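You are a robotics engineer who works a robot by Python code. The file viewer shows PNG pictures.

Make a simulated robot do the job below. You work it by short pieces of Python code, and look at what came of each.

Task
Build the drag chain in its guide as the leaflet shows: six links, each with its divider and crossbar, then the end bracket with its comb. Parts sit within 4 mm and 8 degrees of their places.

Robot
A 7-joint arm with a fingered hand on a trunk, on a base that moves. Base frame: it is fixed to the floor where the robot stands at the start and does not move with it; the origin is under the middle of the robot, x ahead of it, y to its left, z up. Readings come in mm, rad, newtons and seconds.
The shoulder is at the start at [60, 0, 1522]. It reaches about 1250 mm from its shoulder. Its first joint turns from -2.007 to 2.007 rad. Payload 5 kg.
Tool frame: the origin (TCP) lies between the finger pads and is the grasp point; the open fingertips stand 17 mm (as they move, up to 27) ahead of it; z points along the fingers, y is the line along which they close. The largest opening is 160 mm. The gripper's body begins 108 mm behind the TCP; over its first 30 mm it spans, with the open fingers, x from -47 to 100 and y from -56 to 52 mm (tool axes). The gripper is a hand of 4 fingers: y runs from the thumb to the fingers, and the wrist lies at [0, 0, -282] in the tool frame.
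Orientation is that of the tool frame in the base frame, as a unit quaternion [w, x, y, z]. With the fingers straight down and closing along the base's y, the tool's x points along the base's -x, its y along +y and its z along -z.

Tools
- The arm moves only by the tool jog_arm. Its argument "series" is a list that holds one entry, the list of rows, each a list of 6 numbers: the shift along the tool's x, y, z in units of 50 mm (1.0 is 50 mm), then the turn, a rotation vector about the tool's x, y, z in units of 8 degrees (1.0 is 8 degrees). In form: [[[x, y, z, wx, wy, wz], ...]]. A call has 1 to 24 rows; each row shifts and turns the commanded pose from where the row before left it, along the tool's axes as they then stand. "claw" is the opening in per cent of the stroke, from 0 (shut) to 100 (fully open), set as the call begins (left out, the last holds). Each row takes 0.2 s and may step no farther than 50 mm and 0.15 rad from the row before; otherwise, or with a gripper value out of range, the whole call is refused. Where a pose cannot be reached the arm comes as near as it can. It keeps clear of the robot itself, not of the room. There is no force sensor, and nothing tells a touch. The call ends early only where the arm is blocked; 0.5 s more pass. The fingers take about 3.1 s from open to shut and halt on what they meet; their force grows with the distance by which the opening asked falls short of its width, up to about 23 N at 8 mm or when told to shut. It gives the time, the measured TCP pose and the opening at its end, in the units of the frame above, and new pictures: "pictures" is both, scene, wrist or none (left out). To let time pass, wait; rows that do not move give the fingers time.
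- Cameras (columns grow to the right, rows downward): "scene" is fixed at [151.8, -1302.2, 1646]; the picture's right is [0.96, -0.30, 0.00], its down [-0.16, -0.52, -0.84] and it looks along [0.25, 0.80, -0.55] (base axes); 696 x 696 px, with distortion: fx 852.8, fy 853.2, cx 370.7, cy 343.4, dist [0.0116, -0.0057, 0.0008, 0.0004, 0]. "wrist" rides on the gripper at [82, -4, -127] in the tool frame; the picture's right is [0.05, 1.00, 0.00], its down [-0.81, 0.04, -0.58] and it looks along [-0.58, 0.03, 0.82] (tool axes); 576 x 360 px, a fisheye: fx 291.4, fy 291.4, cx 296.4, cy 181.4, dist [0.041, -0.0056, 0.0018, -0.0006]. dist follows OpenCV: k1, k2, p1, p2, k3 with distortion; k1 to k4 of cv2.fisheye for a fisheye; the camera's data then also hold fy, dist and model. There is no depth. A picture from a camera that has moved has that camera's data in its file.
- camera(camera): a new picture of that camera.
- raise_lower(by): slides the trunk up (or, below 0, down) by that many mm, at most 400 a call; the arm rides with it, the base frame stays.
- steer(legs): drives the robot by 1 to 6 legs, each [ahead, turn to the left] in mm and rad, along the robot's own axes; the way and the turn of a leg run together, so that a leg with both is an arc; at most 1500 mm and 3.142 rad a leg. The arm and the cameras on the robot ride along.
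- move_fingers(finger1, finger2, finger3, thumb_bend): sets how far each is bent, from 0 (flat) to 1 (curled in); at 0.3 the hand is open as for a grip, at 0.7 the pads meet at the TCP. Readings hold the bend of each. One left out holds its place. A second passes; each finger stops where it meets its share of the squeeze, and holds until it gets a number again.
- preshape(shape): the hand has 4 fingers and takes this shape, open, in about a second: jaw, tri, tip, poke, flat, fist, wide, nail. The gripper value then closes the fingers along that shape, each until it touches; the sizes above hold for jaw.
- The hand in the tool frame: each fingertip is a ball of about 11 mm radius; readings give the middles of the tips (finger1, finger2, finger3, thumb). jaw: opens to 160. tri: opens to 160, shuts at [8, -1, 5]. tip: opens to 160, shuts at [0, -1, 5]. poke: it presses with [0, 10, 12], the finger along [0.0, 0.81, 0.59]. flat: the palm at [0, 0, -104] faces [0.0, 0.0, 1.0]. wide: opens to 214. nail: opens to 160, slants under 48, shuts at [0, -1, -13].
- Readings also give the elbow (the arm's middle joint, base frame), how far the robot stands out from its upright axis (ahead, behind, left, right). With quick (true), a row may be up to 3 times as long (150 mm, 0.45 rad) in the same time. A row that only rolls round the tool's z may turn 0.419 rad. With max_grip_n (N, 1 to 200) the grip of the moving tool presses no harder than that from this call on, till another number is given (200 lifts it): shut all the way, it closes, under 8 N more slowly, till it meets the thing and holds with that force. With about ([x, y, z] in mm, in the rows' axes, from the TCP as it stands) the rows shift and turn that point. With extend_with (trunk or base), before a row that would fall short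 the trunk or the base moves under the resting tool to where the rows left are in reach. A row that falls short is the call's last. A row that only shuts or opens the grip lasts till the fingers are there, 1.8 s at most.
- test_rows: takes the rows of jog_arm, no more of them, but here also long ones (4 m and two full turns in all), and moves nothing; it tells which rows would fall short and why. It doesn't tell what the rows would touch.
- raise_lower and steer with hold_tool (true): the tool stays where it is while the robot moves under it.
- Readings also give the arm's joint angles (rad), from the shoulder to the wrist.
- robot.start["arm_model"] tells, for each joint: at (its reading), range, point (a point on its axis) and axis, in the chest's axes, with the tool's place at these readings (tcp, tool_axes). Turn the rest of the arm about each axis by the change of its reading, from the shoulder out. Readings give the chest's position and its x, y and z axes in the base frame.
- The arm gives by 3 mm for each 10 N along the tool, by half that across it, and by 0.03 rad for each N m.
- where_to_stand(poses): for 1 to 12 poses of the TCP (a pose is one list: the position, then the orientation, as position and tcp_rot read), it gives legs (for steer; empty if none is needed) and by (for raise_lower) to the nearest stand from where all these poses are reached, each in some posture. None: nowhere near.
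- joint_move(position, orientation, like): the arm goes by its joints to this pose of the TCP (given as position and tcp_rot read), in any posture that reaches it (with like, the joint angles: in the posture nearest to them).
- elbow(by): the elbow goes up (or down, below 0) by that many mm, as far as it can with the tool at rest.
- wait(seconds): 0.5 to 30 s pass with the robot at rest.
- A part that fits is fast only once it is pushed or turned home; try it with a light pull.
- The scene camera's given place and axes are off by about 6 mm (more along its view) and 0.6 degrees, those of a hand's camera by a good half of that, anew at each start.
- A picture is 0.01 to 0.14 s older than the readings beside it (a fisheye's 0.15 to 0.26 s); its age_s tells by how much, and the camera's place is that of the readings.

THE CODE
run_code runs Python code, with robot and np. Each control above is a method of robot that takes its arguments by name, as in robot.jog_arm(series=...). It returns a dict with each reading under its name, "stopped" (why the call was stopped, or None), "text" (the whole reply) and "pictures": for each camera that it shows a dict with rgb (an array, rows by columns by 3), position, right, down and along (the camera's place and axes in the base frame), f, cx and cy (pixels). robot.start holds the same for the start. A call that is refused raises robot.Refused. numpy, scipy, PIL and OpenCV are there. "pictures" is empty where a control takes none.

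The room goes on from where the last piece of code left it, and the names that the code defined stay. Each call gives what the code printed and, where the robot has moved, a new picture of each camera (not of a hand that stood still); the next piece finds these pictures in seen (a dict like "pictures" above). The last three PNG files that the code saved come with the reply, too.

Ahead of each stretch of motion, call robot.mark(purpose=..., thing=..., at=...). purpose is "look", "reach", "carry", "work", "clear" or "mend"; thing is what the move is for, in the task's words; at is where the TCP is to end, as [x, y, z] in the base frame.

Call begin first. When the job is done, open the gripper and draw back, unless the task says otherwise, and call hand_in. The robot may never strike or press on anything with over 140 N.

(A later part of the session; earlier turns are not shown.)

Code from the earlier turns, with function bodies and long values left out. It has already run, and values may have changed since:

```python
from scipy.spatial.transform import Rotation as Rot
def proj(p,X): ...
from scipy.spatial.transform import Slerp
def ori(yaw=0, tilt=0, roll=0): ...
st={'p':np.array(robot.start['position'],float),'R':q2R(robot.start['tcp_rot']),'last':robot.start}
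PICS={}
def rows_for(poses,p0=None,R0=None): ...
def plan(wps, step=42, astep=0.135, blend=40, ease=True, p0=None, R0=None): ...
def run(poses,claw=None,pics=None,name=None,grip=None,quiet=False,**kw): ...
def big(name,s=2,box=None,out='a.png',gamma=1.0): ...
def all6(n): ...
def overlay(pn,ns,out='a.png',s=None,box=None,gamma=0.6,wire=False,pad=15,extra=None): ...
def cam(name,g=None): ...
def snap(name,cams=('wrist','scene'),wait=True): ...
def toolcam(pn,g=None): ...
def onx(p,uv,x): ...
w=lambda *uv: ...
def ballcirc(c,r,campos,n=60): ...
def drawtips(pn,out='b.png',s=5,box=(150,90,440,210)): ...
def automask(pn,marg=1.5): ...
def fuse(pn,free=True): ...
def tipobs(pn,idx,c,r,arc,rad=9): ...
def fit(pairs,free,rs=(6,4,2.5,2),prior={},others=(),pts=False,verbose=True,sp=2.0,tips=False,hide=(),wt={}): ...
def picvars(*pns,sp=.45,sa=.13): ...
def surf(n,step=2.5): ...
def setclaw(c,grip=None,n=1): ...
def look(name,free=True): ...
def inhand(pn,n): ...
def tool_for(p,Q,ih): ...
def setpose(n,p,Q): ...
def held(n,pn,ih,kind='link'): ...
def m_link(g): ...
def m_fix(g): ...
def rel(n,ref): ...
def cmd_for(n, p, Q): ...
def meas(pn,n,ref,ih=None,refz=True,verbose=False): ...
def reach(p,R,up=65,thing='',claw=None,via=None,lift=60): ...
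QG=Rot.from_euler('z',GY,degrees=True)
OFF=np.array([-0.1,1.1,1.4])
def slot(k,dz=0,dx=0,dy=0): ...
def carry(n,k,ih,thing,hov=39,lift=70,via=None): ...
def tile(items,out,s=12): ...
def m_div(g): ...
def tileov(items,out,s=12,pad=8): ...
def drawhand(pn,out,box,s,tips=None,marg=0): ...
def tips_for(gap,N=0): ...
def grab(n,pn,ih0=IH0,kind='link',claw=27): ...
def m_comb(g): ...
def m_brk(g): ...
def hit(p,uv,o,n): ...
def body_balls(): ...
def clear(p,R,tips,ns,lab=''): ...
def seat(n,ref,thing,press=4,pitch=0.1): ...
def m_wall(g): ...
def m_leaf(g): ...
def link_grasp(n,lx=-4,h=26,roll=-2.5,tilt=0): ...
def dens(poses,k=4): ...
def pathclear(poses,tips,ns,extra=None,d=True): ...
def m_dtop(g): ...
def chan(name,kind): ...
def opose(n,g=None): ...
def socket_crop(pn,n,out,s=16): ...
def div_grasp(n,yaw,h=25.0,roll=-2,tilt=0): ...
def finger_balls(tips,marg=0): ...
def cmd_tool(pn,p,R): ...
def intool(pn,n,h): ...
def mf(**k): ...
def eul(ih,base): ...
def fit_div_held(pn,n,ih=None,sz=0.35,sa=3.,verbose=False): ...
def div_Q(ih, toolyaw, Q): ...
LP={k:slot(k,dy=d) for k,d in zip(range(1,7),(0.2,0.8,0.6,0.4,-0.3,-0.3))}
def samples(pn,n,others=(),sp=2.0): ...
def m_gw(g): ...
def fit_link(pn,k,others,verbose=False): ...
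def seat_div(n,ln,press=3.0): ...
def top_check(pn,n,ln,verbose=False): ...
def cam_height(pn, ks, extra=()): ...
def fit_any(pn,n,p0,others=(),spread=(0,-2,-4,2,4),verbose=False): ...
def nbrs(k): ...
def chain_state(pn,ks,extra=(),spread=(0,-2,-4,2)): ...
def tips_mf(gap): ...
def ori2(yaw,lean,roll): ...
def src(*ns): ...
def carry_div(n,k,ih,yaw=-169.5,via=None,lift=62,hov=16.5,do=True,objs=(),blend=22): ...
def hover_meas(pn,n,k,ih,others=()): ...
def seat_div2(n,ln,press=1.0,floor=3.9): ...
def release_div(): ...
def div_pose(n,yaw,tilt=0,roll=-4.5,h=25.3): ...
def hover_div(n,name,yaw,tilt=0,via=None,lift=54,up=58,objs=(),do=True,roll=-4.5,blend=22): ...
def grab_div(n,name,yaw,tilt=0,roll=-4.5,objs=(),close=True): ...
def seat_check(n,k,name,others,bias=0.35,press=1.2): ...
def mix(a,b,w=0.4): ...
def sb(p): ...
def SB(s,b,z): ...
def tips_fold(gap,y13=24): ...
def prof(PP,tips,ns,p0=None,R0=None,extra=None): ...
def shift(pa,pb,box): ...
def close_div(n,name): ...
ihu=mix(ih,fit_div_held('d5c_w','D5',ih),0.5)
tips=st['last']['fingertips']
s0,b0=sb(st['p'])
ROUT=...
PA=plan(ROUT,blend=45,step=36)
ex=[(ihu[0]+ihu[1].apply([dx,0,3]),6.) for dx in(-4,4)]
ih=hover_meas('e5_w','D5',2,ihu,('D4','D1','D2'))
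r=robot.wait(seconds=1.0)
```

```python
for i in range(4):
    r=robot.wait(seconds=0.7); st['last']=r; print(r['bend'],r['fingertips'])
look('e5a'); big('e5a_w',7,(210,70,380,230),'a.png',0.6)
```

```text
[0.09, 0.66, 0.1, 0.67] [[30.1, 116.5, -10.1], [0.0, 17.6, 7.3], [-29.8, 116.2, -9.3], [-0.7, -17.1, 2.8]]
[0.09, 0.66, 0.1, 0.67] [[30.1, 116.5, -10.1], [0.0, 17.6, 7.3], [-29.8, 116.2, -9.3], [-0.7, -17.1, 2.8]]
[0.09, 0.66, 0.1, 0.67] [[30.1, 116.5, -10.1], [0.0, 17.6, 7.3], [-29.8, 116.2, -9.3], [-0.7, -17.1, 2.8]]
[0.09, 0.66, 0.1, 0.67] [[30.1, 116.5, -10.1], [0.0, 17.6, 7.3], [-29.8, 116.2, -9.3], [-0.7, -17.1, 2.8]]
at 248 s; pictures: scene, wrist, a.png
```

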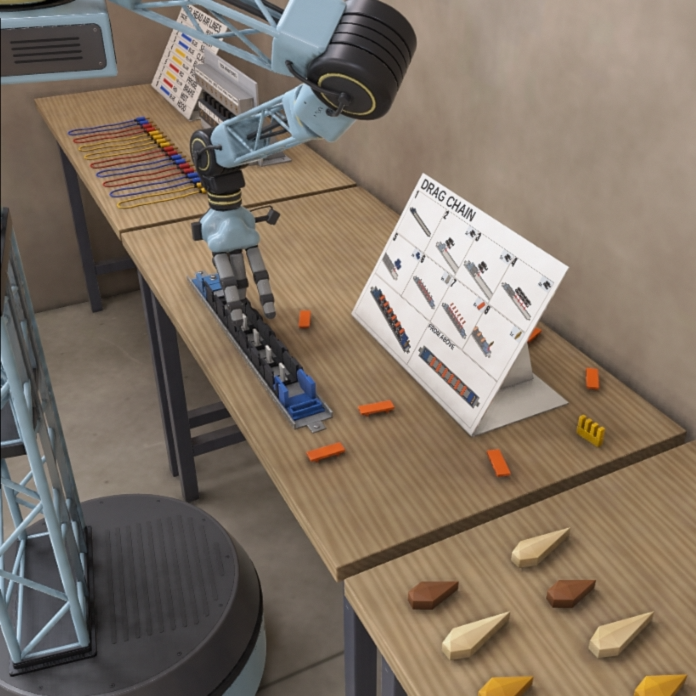

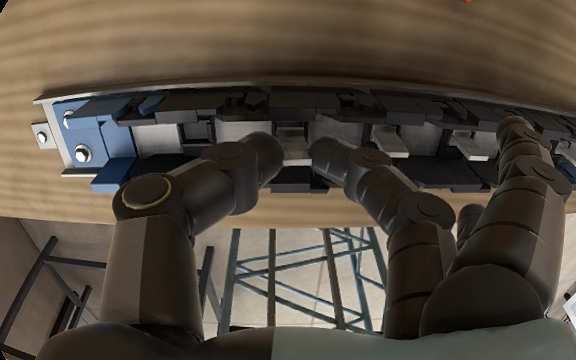

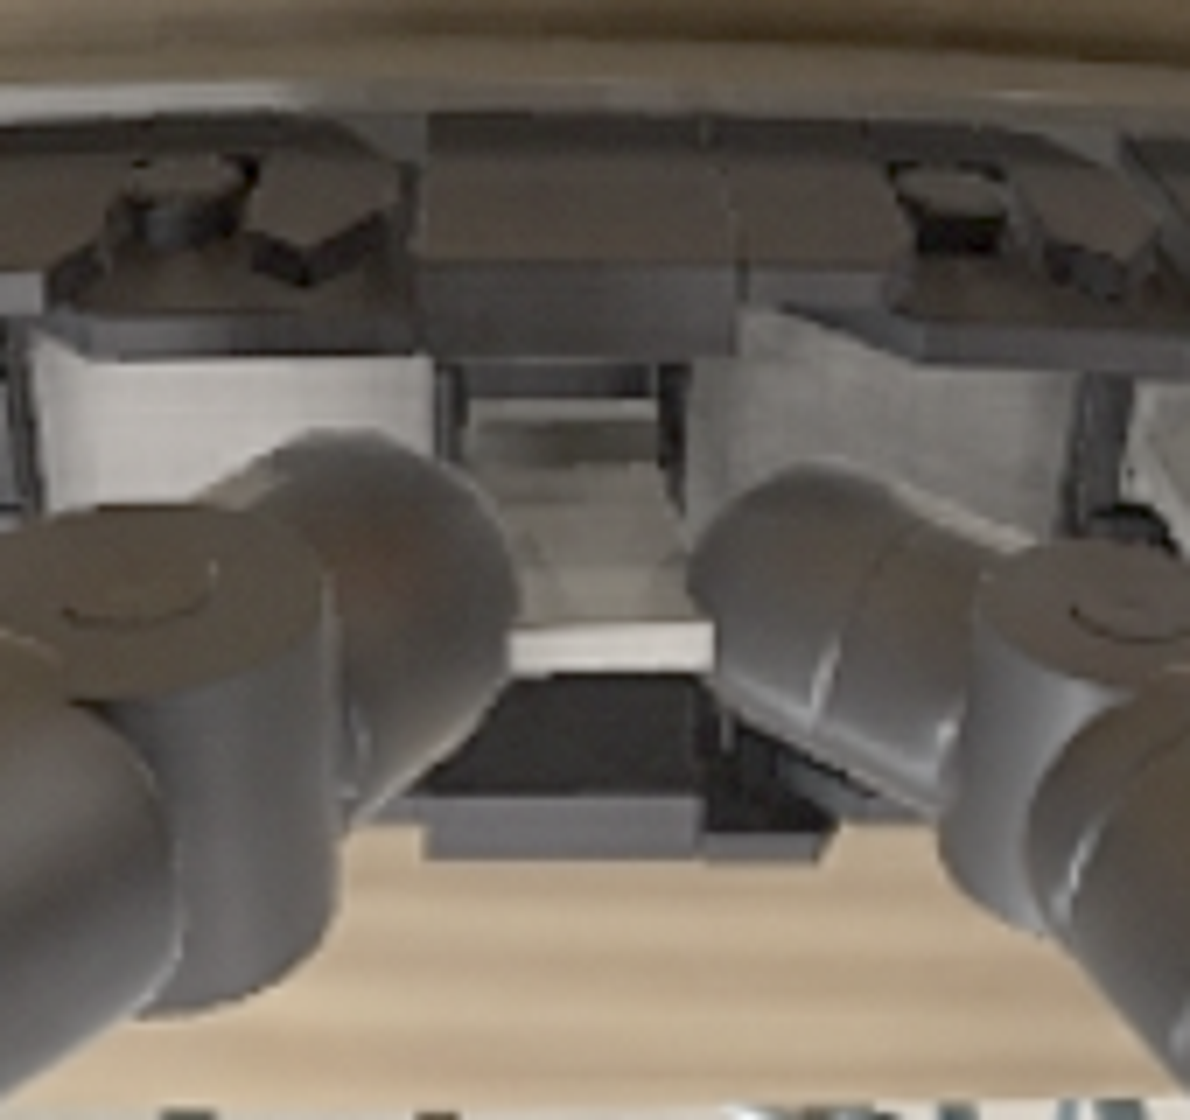

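```python
its=[]
for i in range(5):
    st['last']=robot.wait(seconds=0.5); snap('osc%d'%i,cams=('wrist',),wait=False); its.append(('osc%d_w'%i,(255,110,335,180))); print(st['last']['bend'],st['last']['fingertips'],st['last']['time'])
tile(its,'a.png',s=3.6)
tile([('osc%d_w'%i,(460,90,576,230)) for i in range(5)],'b.png',s=2.5)
```

```text
[0.09, 0.66, 0.1, 0.67] [[30.1, 116.5, -10.1], [0.0, 17.6, 7.3], [-29.8, 116.2, -9.3], [-0.7, -17.1, 2.8]] 248.9
[0.09, 0.66, 0.1, 0.67] [[30.1, 116.5, -10.1], [0.0, 17.6, 7.3], [-29.8, 116.2, -9.3], [-0.7, -17.1, 2.8]] 249.4
[0.09, 0.66, 0.1, 0.67] [[30.1, 116.5, -10.1], [0.0, 17.6, 7.3], [-29.8, 116.2, -9.3], [-0.7, -17.1, 2.8]] 249.9
[0.09, 0.66, 0.1, 0.67] [[30.1, 116.5, -10.1], [0.0, 17.6, 7.3], [-29.8, 116.2, -9.3], [-0.7, -17.1, 2.8]] 250.5
[0.09, 0.66, 0.1, 0.67] [[30.1, 116.5, -10.1], [0.0, 17.6, 7.3], [-29.8, 116.2, -9.3], [-0.7, -17.1, 2.8]] 251.0
at 251 s; pictures: scene, wrist, a.png, b.png
```

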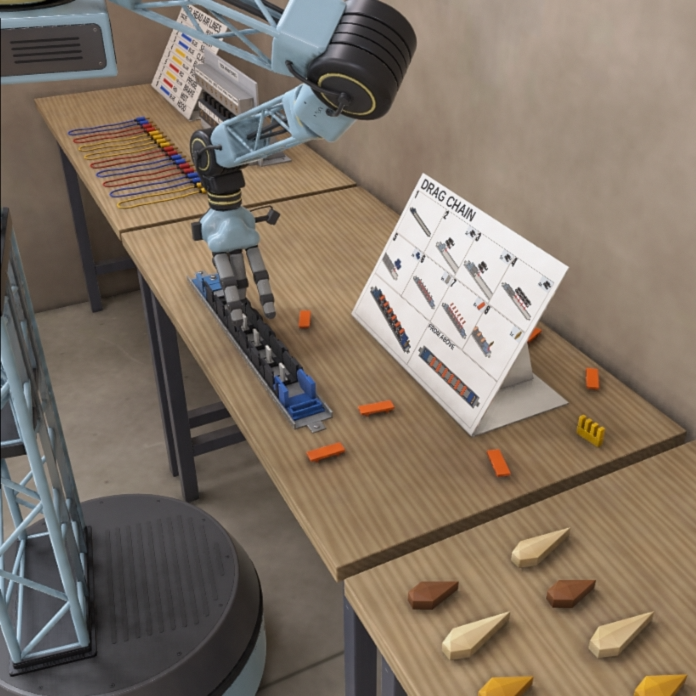

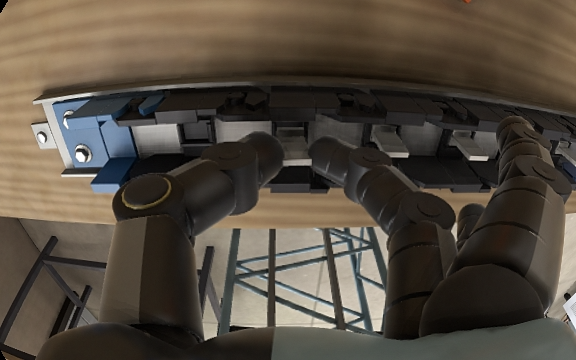

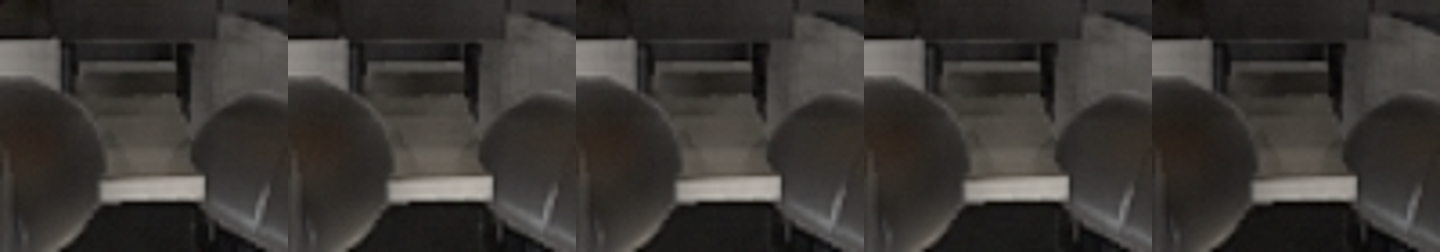

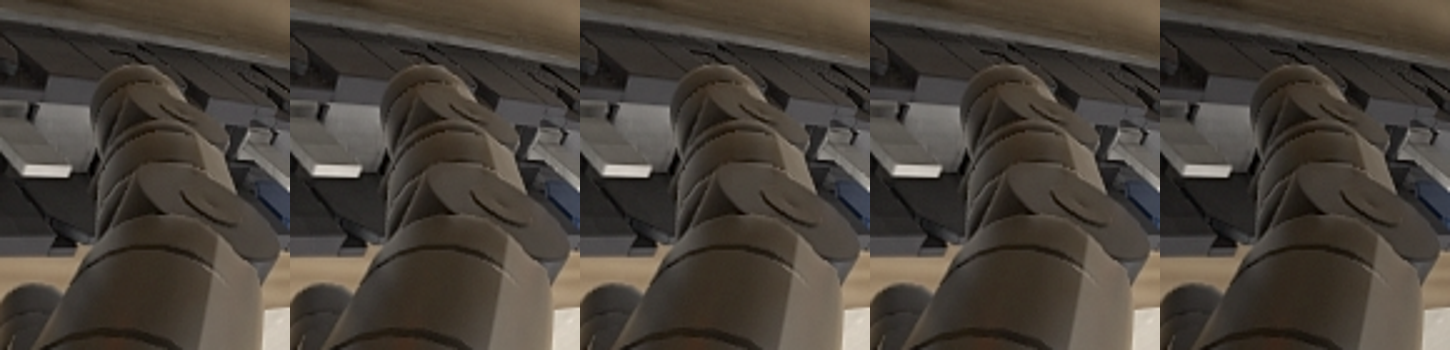

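```python
ih0=(ihu[0]+[0,0.0,0],ihu[1]*Rot.from_euler('y',0,degrees=True))
held('D5','e5a_w',ih0,'dv')
fit([('e5a_w','D5'),('e5a_w','D5t')],all6('D5'),rs=(5,4,3,2,1.5),sp=0.7,prior={'D5.z':0.35,'D5.pitch':5,'D5.roll':3})
ih=hover_meas('e5a_w','D5',2,None,('D4','D1','D2'))
overlay('e5a_w',['D5','D5t','L2'],'a.png',s=7,box=(210,70,380,230))
```

```text
n 202 med 0.18 D5.x=324.17(0.16) D5.y=126.51(0.09) D5.z=17.86(0.33) D5.yaw=-81.98(0.55) D5.pitch=7.30(0.28) D5.roll=2.08(0.22)
D5 inhand foot [ 0.11 -2.3  30.27] top [-1.72  2.75  1.46] ang [-1.34  9.97] [-3.57  9.87]
link [322.74 125.46 802.6 ] vs LP [ 0.94 -0.79  0.  ] rel [-0.79  1.7  15.79] [-2.55  7.33  2.  ]
at 251 s; pictures: a.png
```

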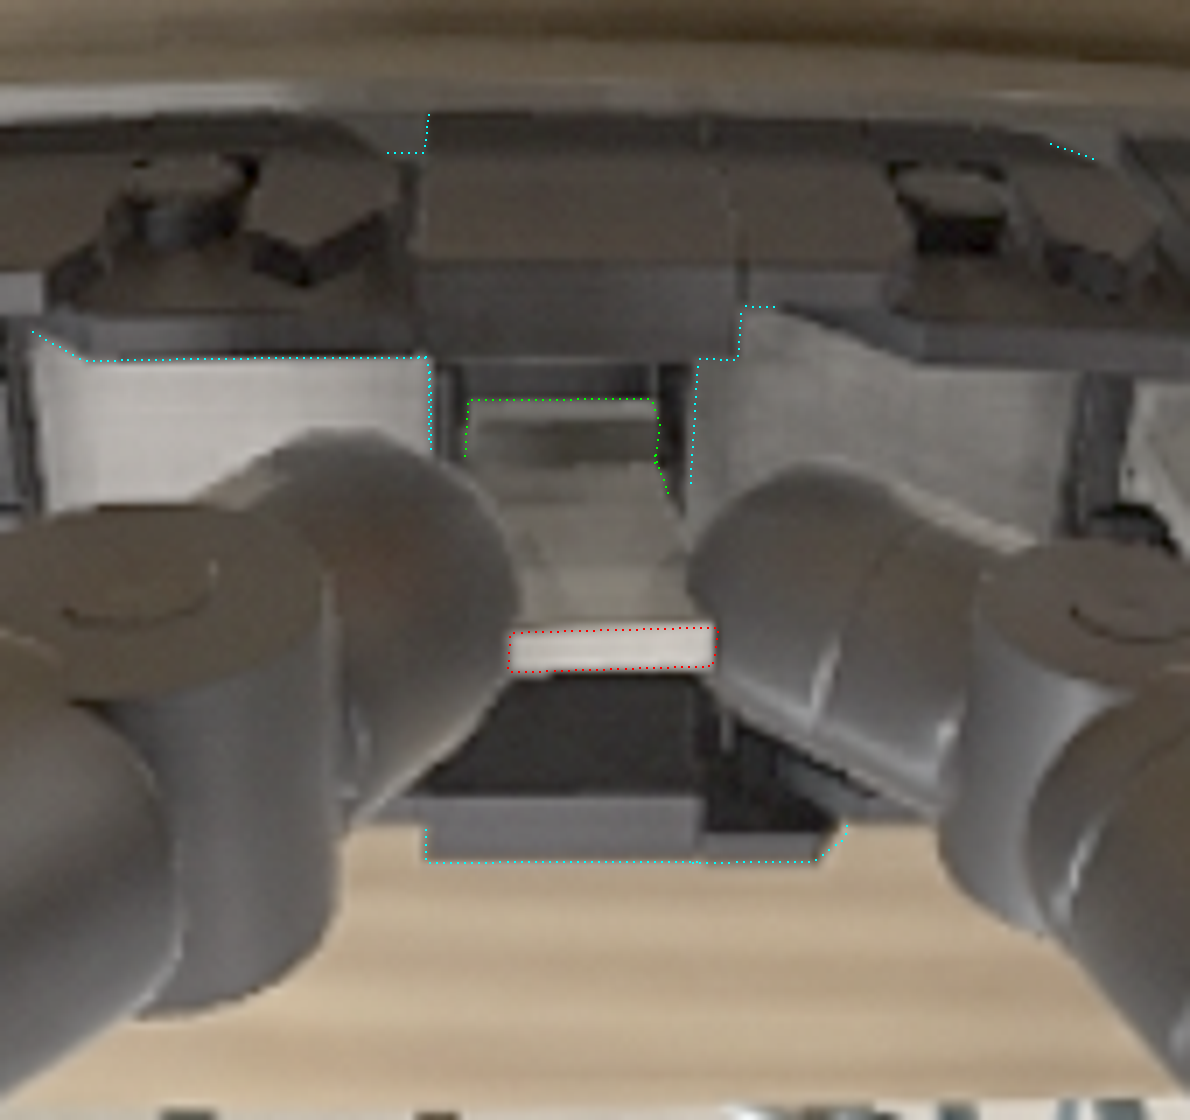

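```python
p,Q=opose('D5'); xd=st['R'].apply([1,0,0]); xd[2]=0
setpose('D5',p-0.7*xd,Q*Rot.from_euler('x',-1.3,degrees=True)); print(rel('D5','L2'))
p0,Q0=opose('L2'); Qt=Slerp([0,1],Rot.concatenate([opose('D5')[1],Q0]))(0.92)
ph,Rh=cmd_for('D5',p0+[0,0,13.5],Qt)
clear(ph+OFF-[0,0,9.6],Rh,st['last']['fingertips'],['L1','L2','L3','L4','D4'],'seated')
robot.mark(purpose='carry',thing='divider',at=(ph-[0,0,9.6]).tolist())
run(plan([(ph,Rh)],astep=0.07)); look('e5b')
ih=hover_meas('e5b_w','D5',2,ih,('D4','D1','D2')); print(st['last']['bend'],st['last']['fingertips'])
overlay('e5b_w',['D5','D5t','L2'],'a.png',s=7,box=(210,70,380,230))
```

```text
(array([-0.8 ,  1.  , 15.79]), array([-2.55,  7.33,  0.7 ]))
seated table [54.  22.2 55.2 19.1] L1:[97.1 27.8 99.2 10.9] L2:[56.3  7.6 57.8  6.1] L3:[20.8  7.2 21.6 26.8] L4:[17.6 39.6 17.9 84.7] D4:[47.5 13.4 44.6 59.9]
t 251.9 pos [325.7 129.4 847.6] err [2.24 1.   1.52] rot err(deg, base) [ 0.02 -0.07  0.09] gap 123.3 stopped None
D5 inhand foot [ 0.21 -2.15 30.03] top [-1.53  2.47  1.15] ang [-0.88  9.1 ] [-3.4   9.03]
link [323.02 125.47 802.6 ] vs LP [ 0.98 -0.52  0.  ] rel [-0.3   1.47 14.57] [ 0.49 -0.09  1.53]
[0.09, 0.66, 0.1, 0.67] [[30.1, 116.5, -10.1], [0.0, 17.6, 7.3], [-29.8, 116.2, -9.3], [-0.7, -17.1, 2.8]]
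at 252 s; pictures: scene, wrist, a.png
```

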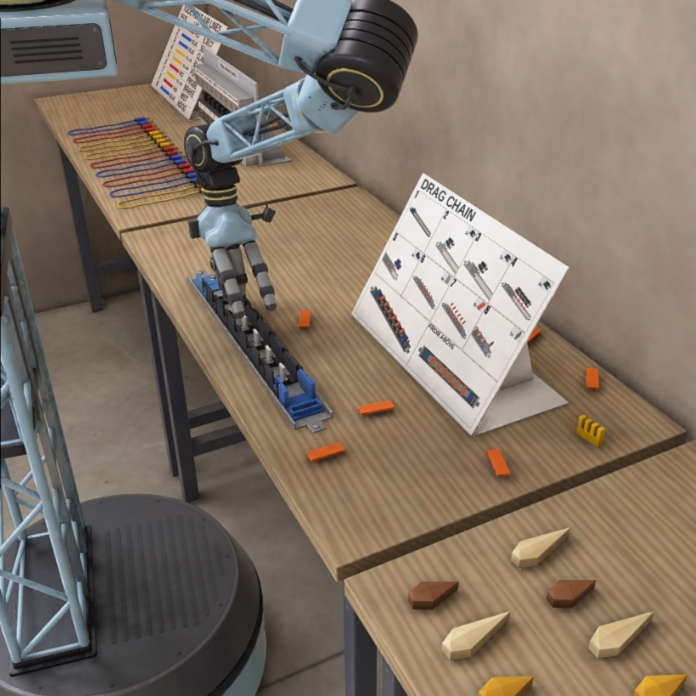

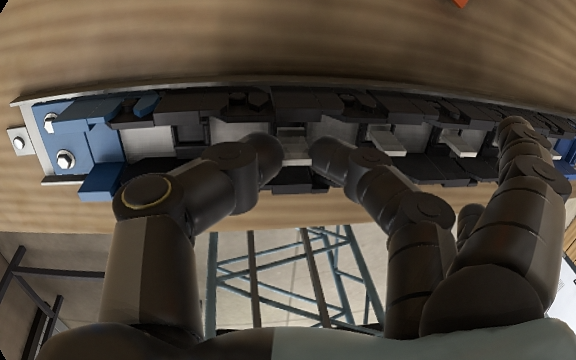

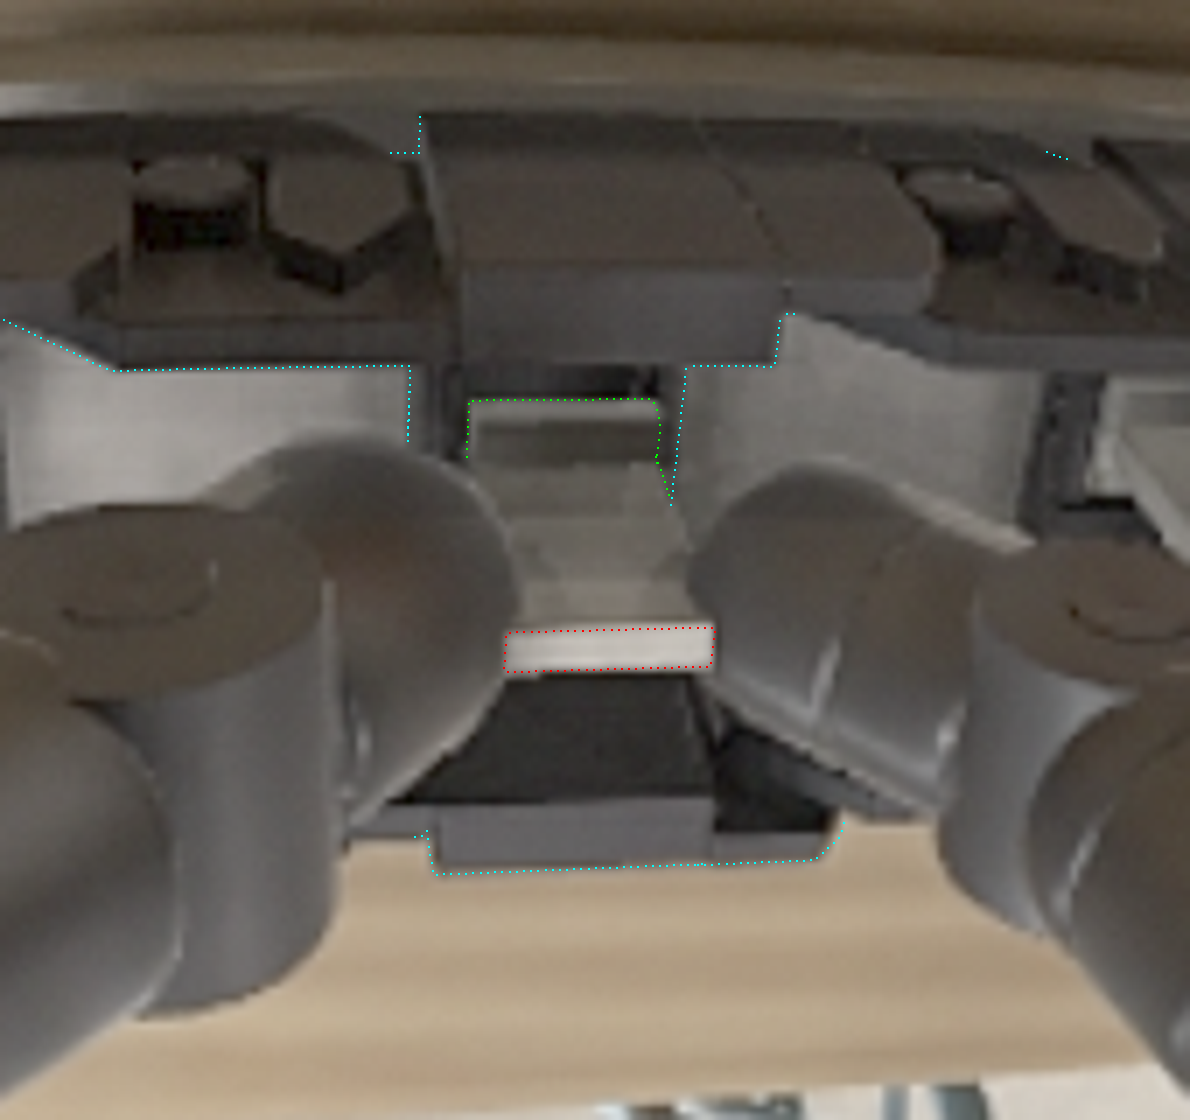

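```python
p,Q=opose('D5'); setpose('D5',p,Q*Rot.from_euler('x',-1.3,degrees=True))
seat_check('D5',2,'e5c',('D4','D1','D2'),bias=0.8,press=1.3)
```

```text
t 253.8 pos [324.6 128.3 835.9] err [1.64 0.32 1.78] rot err(deg, base) [ 0.17  0.2  -0.09] gap 128.0 stopped None
foot height by arm travel 1.7
link vs LP [ 1.49 -0.18  0.  ]
score 0.76 top if seated: along -1.21 lateral -2.53 yaw -10.6; if centred, proud by 3.59 in tool [-3.58  1.55 -0.05]
at 254 s; pictures: scene, wrist, a.png
```

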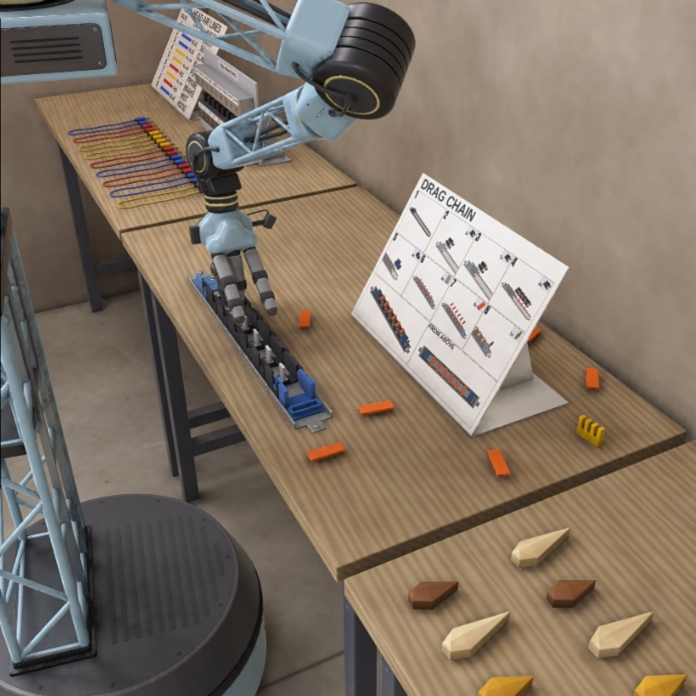

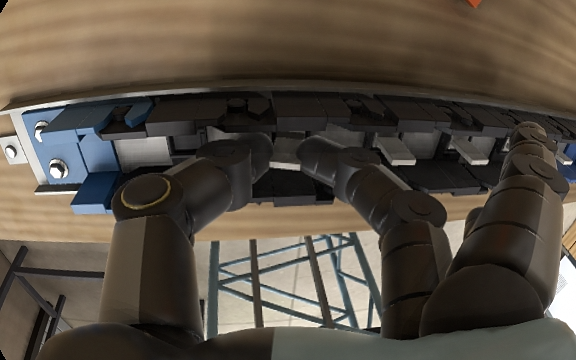

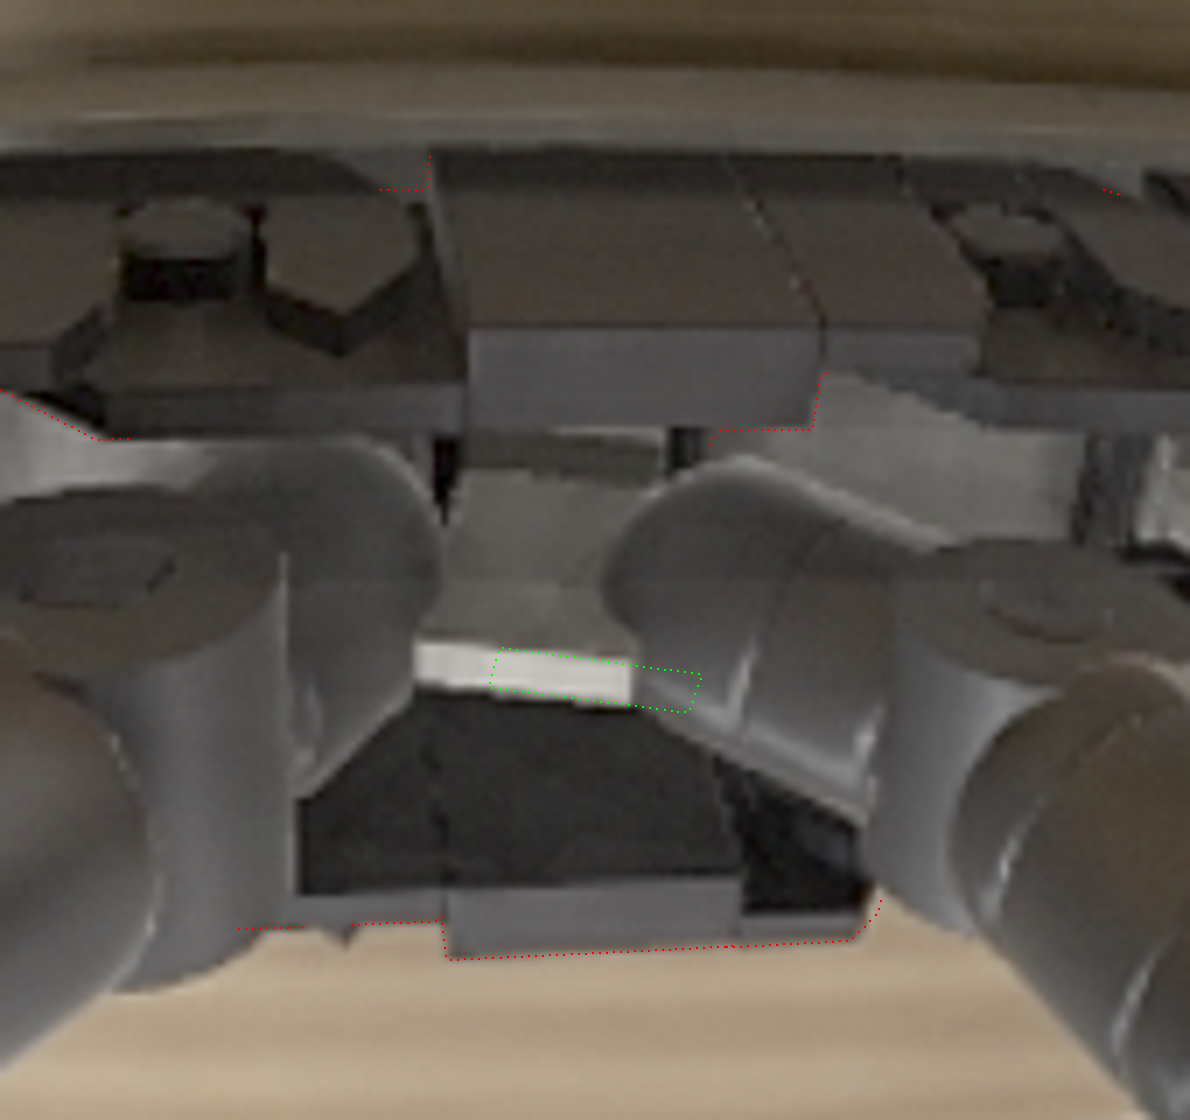

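```python
print(st['last']['bend'],st['last']['fingertips'])
its=[]
for i in range(4):
    st['last']=robot.wait(seconds=0.6); snap('osc%d'%i,cams=('wrist',),wait=False); its.append(('osc%d_w'%i,(250,110,340,190))); print(st['last']['bend'],st['last']['fingertips'],st['last']['time'],st['last']['position'])
tile(its,'a.png',s=4)
```

```text
[0.0, 0.7, 0.04, 0.67] [[29.9, 126.1, -15.9], [0.0, 9.9, 4.6], [-30.1, 122.5, -13.3], [0.8, -21.8, 6.2]]
[0.0, 0.7, 0.04, 0.66] [[29.9, 126.1, -15.9], [0.2, 11.3, 5.1], [-30.1, 122.5, -13.3], [-0.2, -22.2, 5.3]] 254.9 [323.3, 128.4, 834.5]
[0.0, 0.7, 0.04, 0.66] [[29.9, 126.1, -15.9], [0.2, 11.3, 5.1], [-30.1, 122.5, -13.3], [-0.2, -22.2, 5.3]] 255.5 [323.3, 128.4, 834.5]
[0.0, 0.7, 0.04, 0.66] [[29.9, 126.1, -15.9], [0.2, 11.3, 5.1], [-30.1, 122.5, -13.3], [-0.2, -22.2, 5.3]] 256.1 [323.3, 128.4, 834.5]
[0.0, 0.7, 0.04, 0.66] [[29.9, 126.1, -15.9], [0.2, 11.3, 5.1], [-30.1, 122.5, -13.3], [-0.2, -22.2, 5.3]] 256.7 [323.3, 128.4, 834.5]
at 257 s; pictures: scene, wrist, a.png
```

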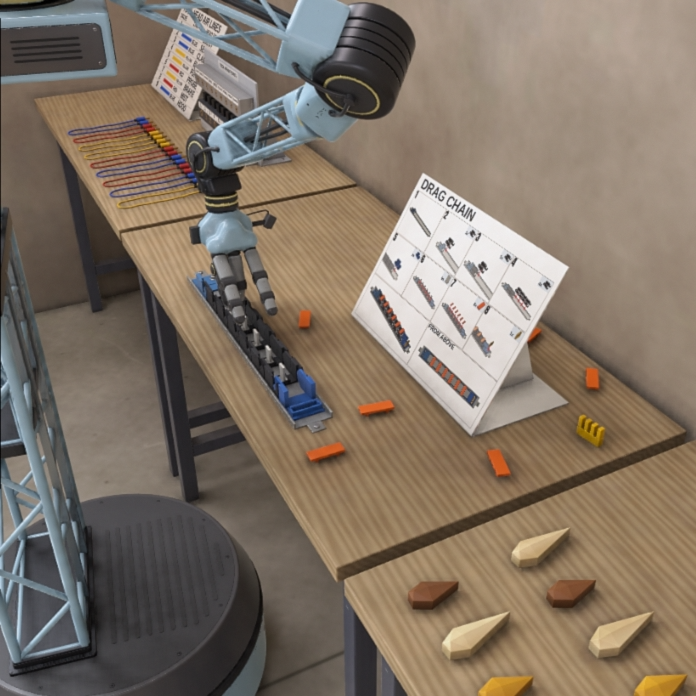

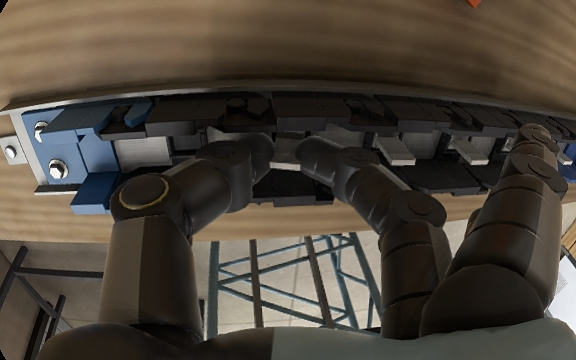

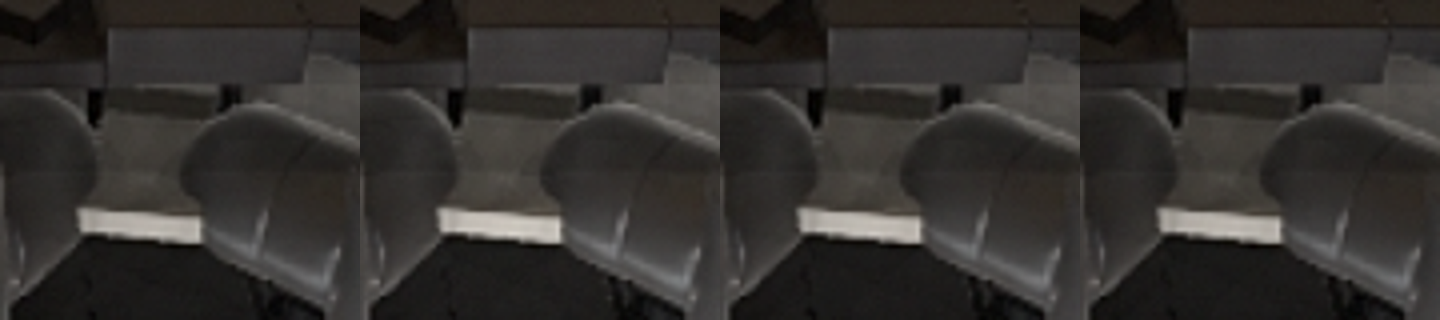

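```python
robot.mark(purpose='clear',thing='divider',at=(st['p']+[0,0,45]).tolist()); mf(finger1=0,finger3=0,finger2=0.64,thumb_bend=0.63)
look('e5d',free=False); print(st['last']['fingertips'])
fit_link('e5d_w',2,('D5','D4','D1')); print('link vs LP',QG.inv().apply(opose('L2')[0]-LP[2])); top_check('e5d_w','D5','L2')
overlay('e5d_w',['D5t','L2'],'a.png',s=7,box=(210,70,380,230))
```

```text
bend [0.0, 0.64, 0.0, 0.63] tips [[29.9, 126.1, -15.9], [0.3, 22.9, 6.1], [-29.9, 127.0, -16.5], [0.7, -27.4, 3.8]] t 257.7
[[29.9, 126.1, -15.9], [0.3, 22.9, 6.1], [-29.9, 127.0, -16.5], [0.7, -27.4, 3.8]]
link vs LP [ 1.19 -0.26  0.  ]
score 1.00 top if seated: along 0.56 lateral -0.98 yaw 0.1; if centred, proud by 1.42 in tool [-2.18  3.22  0.09]
at 258 s; pictures: scene, wrist, a.png
```

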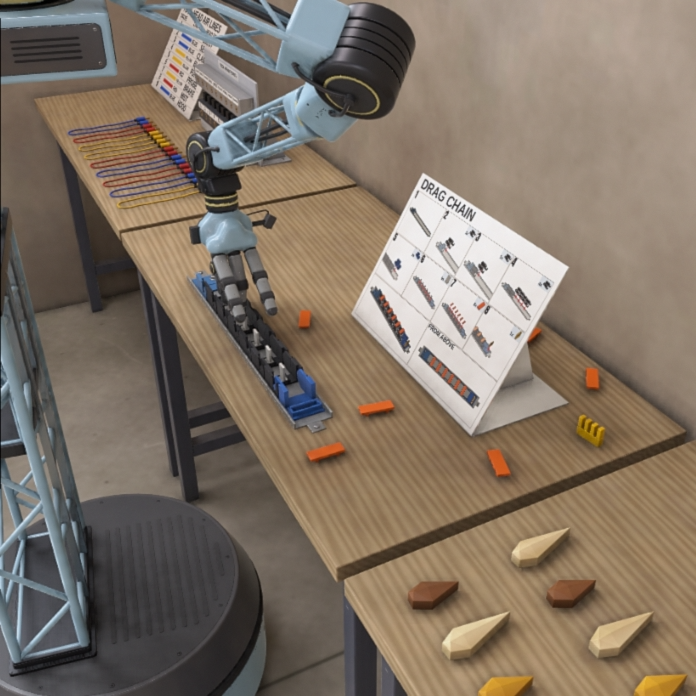

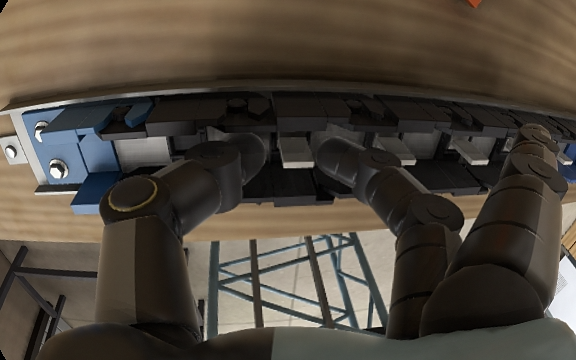

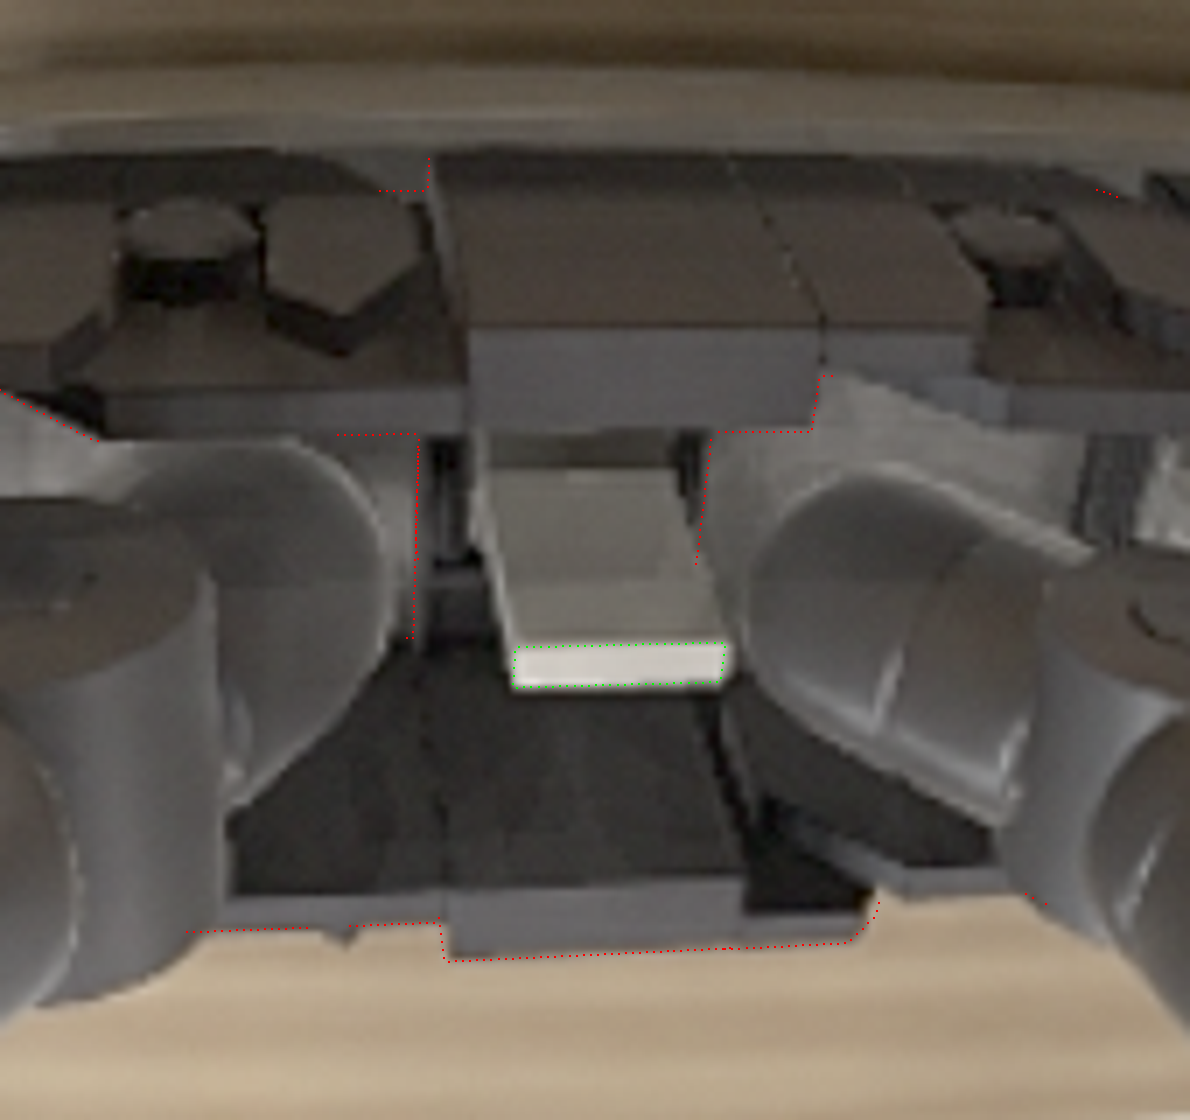

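```python
setpose('D5',LP[2]+[0,0,3.9],QG)
X=opose('D6')[0]+[0,0,15]; L=[]
for k in PICS:
    if k.endswith('_w') and 'Rm' in cam(k):
        c=cam(k); d=X-c['position']
        if d@c['along']<=0: continue
        uv=proj(c,X)[0]; s_,b_=sb(c['position'])
        if -15<uv[0]<591 and -15<uv[1]<340 and (b_>60 or s_>500 or s_<-100): print(k,uv.round(),np.round([s_,b_,c['position'][2]]))
```

```text
s0_w [501. 266.] [-253. -457. 1247.]
h1_w [523. 304.] [ 661. -216. 1004.]
h2_w [525. 301.] [ 660. -215.  997.]
h3_w [532. 313.] [ 659. -216.  970.]
h4_w [534. 318.] [ 659. -218.  960.]
h5_w [533. 317.] [ 660. -216.  963.]
h6_w [532. 316.] [ 659. -217.  965.]
h7_w [534. 318.] [ 659. -217.  959.]
h8_w [533. 318.] [ 660. -216.  961.]
h9_w [533. 316.] [ 660. -216.  964.]
h10_w [533. 322.] [ 658. -219.  955.]
h11_w [532. 320.] [ 659. -218.  959.]
r1_w [532. 320.] [ 659. -219.  954.]
k2_w [543. 281.] [ 597. -215. 1000.]
k2b_w [551. 302.] [ 598. -215.  960.]
k2c_w [550. 300.] [ 598. -214.  964.]
r2_w [551. 302.] [ 599. -215.  959.]
k3_w [561. 254.] [ 532. -217. 1001.]
k3b_w [576. 272.] [ 534. -215.  961.]
r3_w [575. 272.] [ 534. -216.  959.]
g5_w [ 11. 312.] [-108. -239.  960.]
p6_w [203. 328.] [-159.   76. 1013.]
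at 258 s; pictures: none, as the robot has not moved
```

```python
its=[]
for k in ['p6_w','l1_w','l2_w','l3_w','g6_w','s0_w','h1_w','g1_w','p1_w']:
    c=cam(k); uv=proj(c,X)[0]; print(k,uv.round(),np.round([*sb(c['position']),c['position'][2]]))
overlay('p6_w',['D6','D5','B6'],'a.png',s=8,box=(140,270,280,360))
big('p6_w',2.2,None,'b.png',0.8)
```

```text
p6_w [203. 328.] [-159.   76. 1013.]
l1_w [426. 278.] [ -44. -294. 1123.]
l2_w [394. 180.] [ 104. -141. 1036.]
l3_w [277. 158.] [ 285. -126. 1040.]
g6_w [196. 357.] [-158.   74.  962.]
s0_w [501. 266.] [-253. -457. 1247.]
h1_w [523. 304.] [ 661. -216. 1004.]
g1_w [356. 354.] [ 194. -166.  960.]
p1_w [355. 319.] [ 196. -167. 1020.]
at 258 s; pictures: a.png, b.png
```

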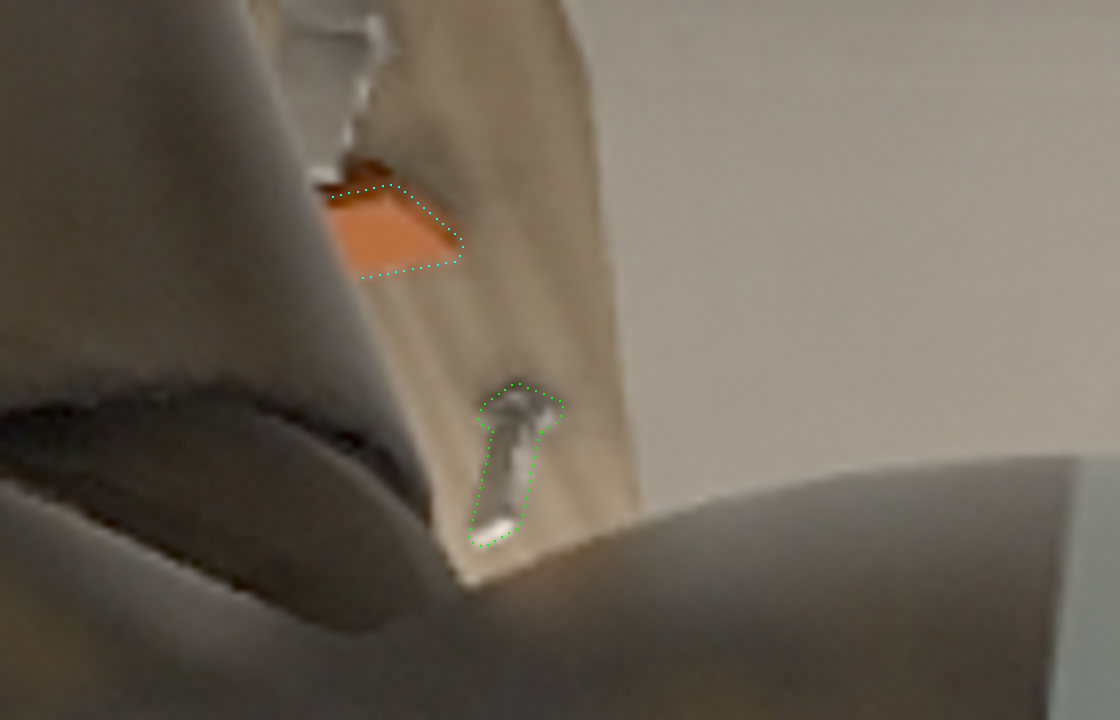

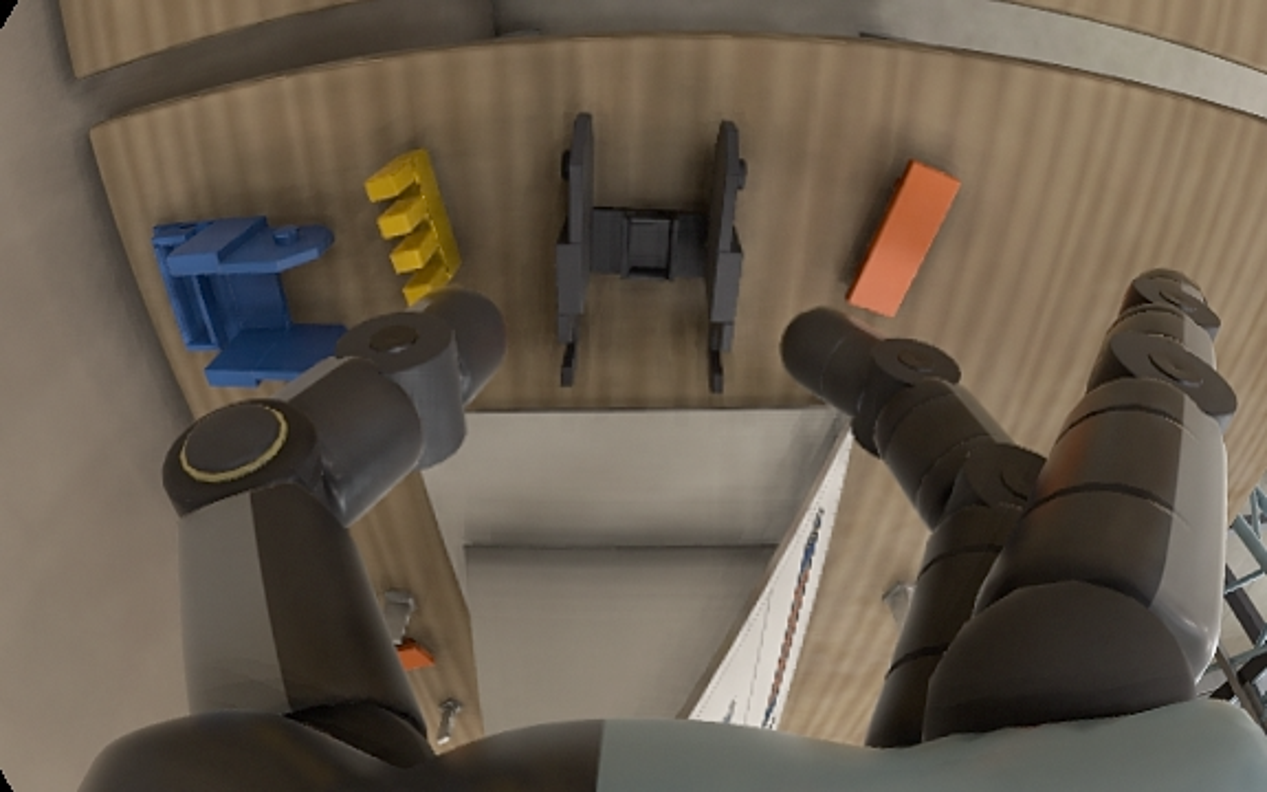

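```python
big('h1_w',2.4,None,'a.png',0.7)
tips6=[[30,126,-16],[0,23,6.5],[-30,11,6],[0,-27,4.3]]
p6,R6=div_pose('D6',-31,0,-2); p6=p6-OFF
top=st['p']+st['R'].apply([0,1.5,0])*[1,1,0]+[0,0,58]
RIN=[(SB(545,60,888),ori(-50,0,-2)),(SB(520,228,878),ori(-30,0,-2)),(SB(300,231,876),ori(-30,0,-2)),(p6+[0,0,42],R6),(p6+[0,0,27],R6)]
PP=plan(RIN,blend=60,p0=top,R0=st['R'],step=40)
print(len(PP)); prof(PP,tips6,['LF','W'])
print(robot.test_rows(series=[rows_for([(top,st['R'])]+RIN)])['text'])
```

```text
28
[ 516. -199.] 892 [-164.   -2.    9.] LF 188 | W 406
[ 517. -182.] 892 [-157.   -3.    8.] LF 159 | W 393
[ 519. -165.] 891 [-149.   -3.    8.] LF 131 | W 381
[ 521. -148.] 891 [-142.   -3.    7.] LF 104 | W 369
[ 523. -131.] 891 [-134.   -3.    7.] LF 80 | W 340
[ 525. -114.] 891 [-127.   -3.    6.] LF 62 | W 313
[527. -97.] 890 [-119.   -3.    6.] LF 54 | W 287
[529. -80.] 890 [-112.   -3.    5.] LF 60 | W 264
[531. -63.] 890 [-104.   -3.    5.] LF 74 | W 242
[533. -46.] 890 [-97.  -3.   4.] LF 89 | W 223
[535. -29.] 889 [-89.  -2.   4.] LF 81 | W 206
[537. -12.] 889 [-82.  -2.   3.] LF 77 | W 191
[539.   4.] 889 [-74.  -2.   3.] LF 78 | W 181
[540.  17.] 889 [-67.  -1.   2.] LF 81 | W 178
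[541.  30.] 888 [-59.  -1.   2.] LF 83 | W 177
[541.  43.] 888 [-52.  -0.   2.] LF 72 | W 179
[541.  77.] 887 [-47.   0.   2.] LF 60 | W 158
[537. 115.] 885 [-43.   0.   2.] LF 49 | W 129
[531. 153.] 882 [-39.   0.   2.] LF 40 | W 91
[523. 191.] 880 [-34.   0.   2.] LF 43 | W 54
[498. 220.] 878 [-30.   0.   2.] LF 45 | W 27[-30, 51, -54]
[460. 229.] 877 [-30.   0.   2.] LF 24[22, -28, -150] | W 18[-30, 51, -54]
[422. 229.] 877 [-30.   0.   2.] LF 18[22, -28, -150] | W 17[30, 126, -16]
[383. 230.] 877 [-30.   0.   2.] LF 10[84, -4, -131] | W 17[30, 126, -16]
[344. 230.] 876 [-30.   0.   2.] LF 9[84, -4, -131] | W 16[30, 126, -16]
[305. 231.] 876 [-30.   0.   2.] LF 10[84, -4, -131] | W 15[30, 126, -16]
[266. 232.] 872 [-31.   0.   2.] LF 13[84, -4, -131] | W 13[30, 126, -16]
[262. 232.] 856 [-31.   0.   2.] LF 18[84, -4, -131] | W 12[30, 126, -16]
every row is in reach
fingertips at the last pose, as now bent (base frame): [[843.0, 82.0, 877.0], [815.0, -21.0, 851.0], [895.0, 52.0, 877.0], [789.0, -63.0, 852.0]]
at 258 s; pictures: scene, wrist, a.png
```

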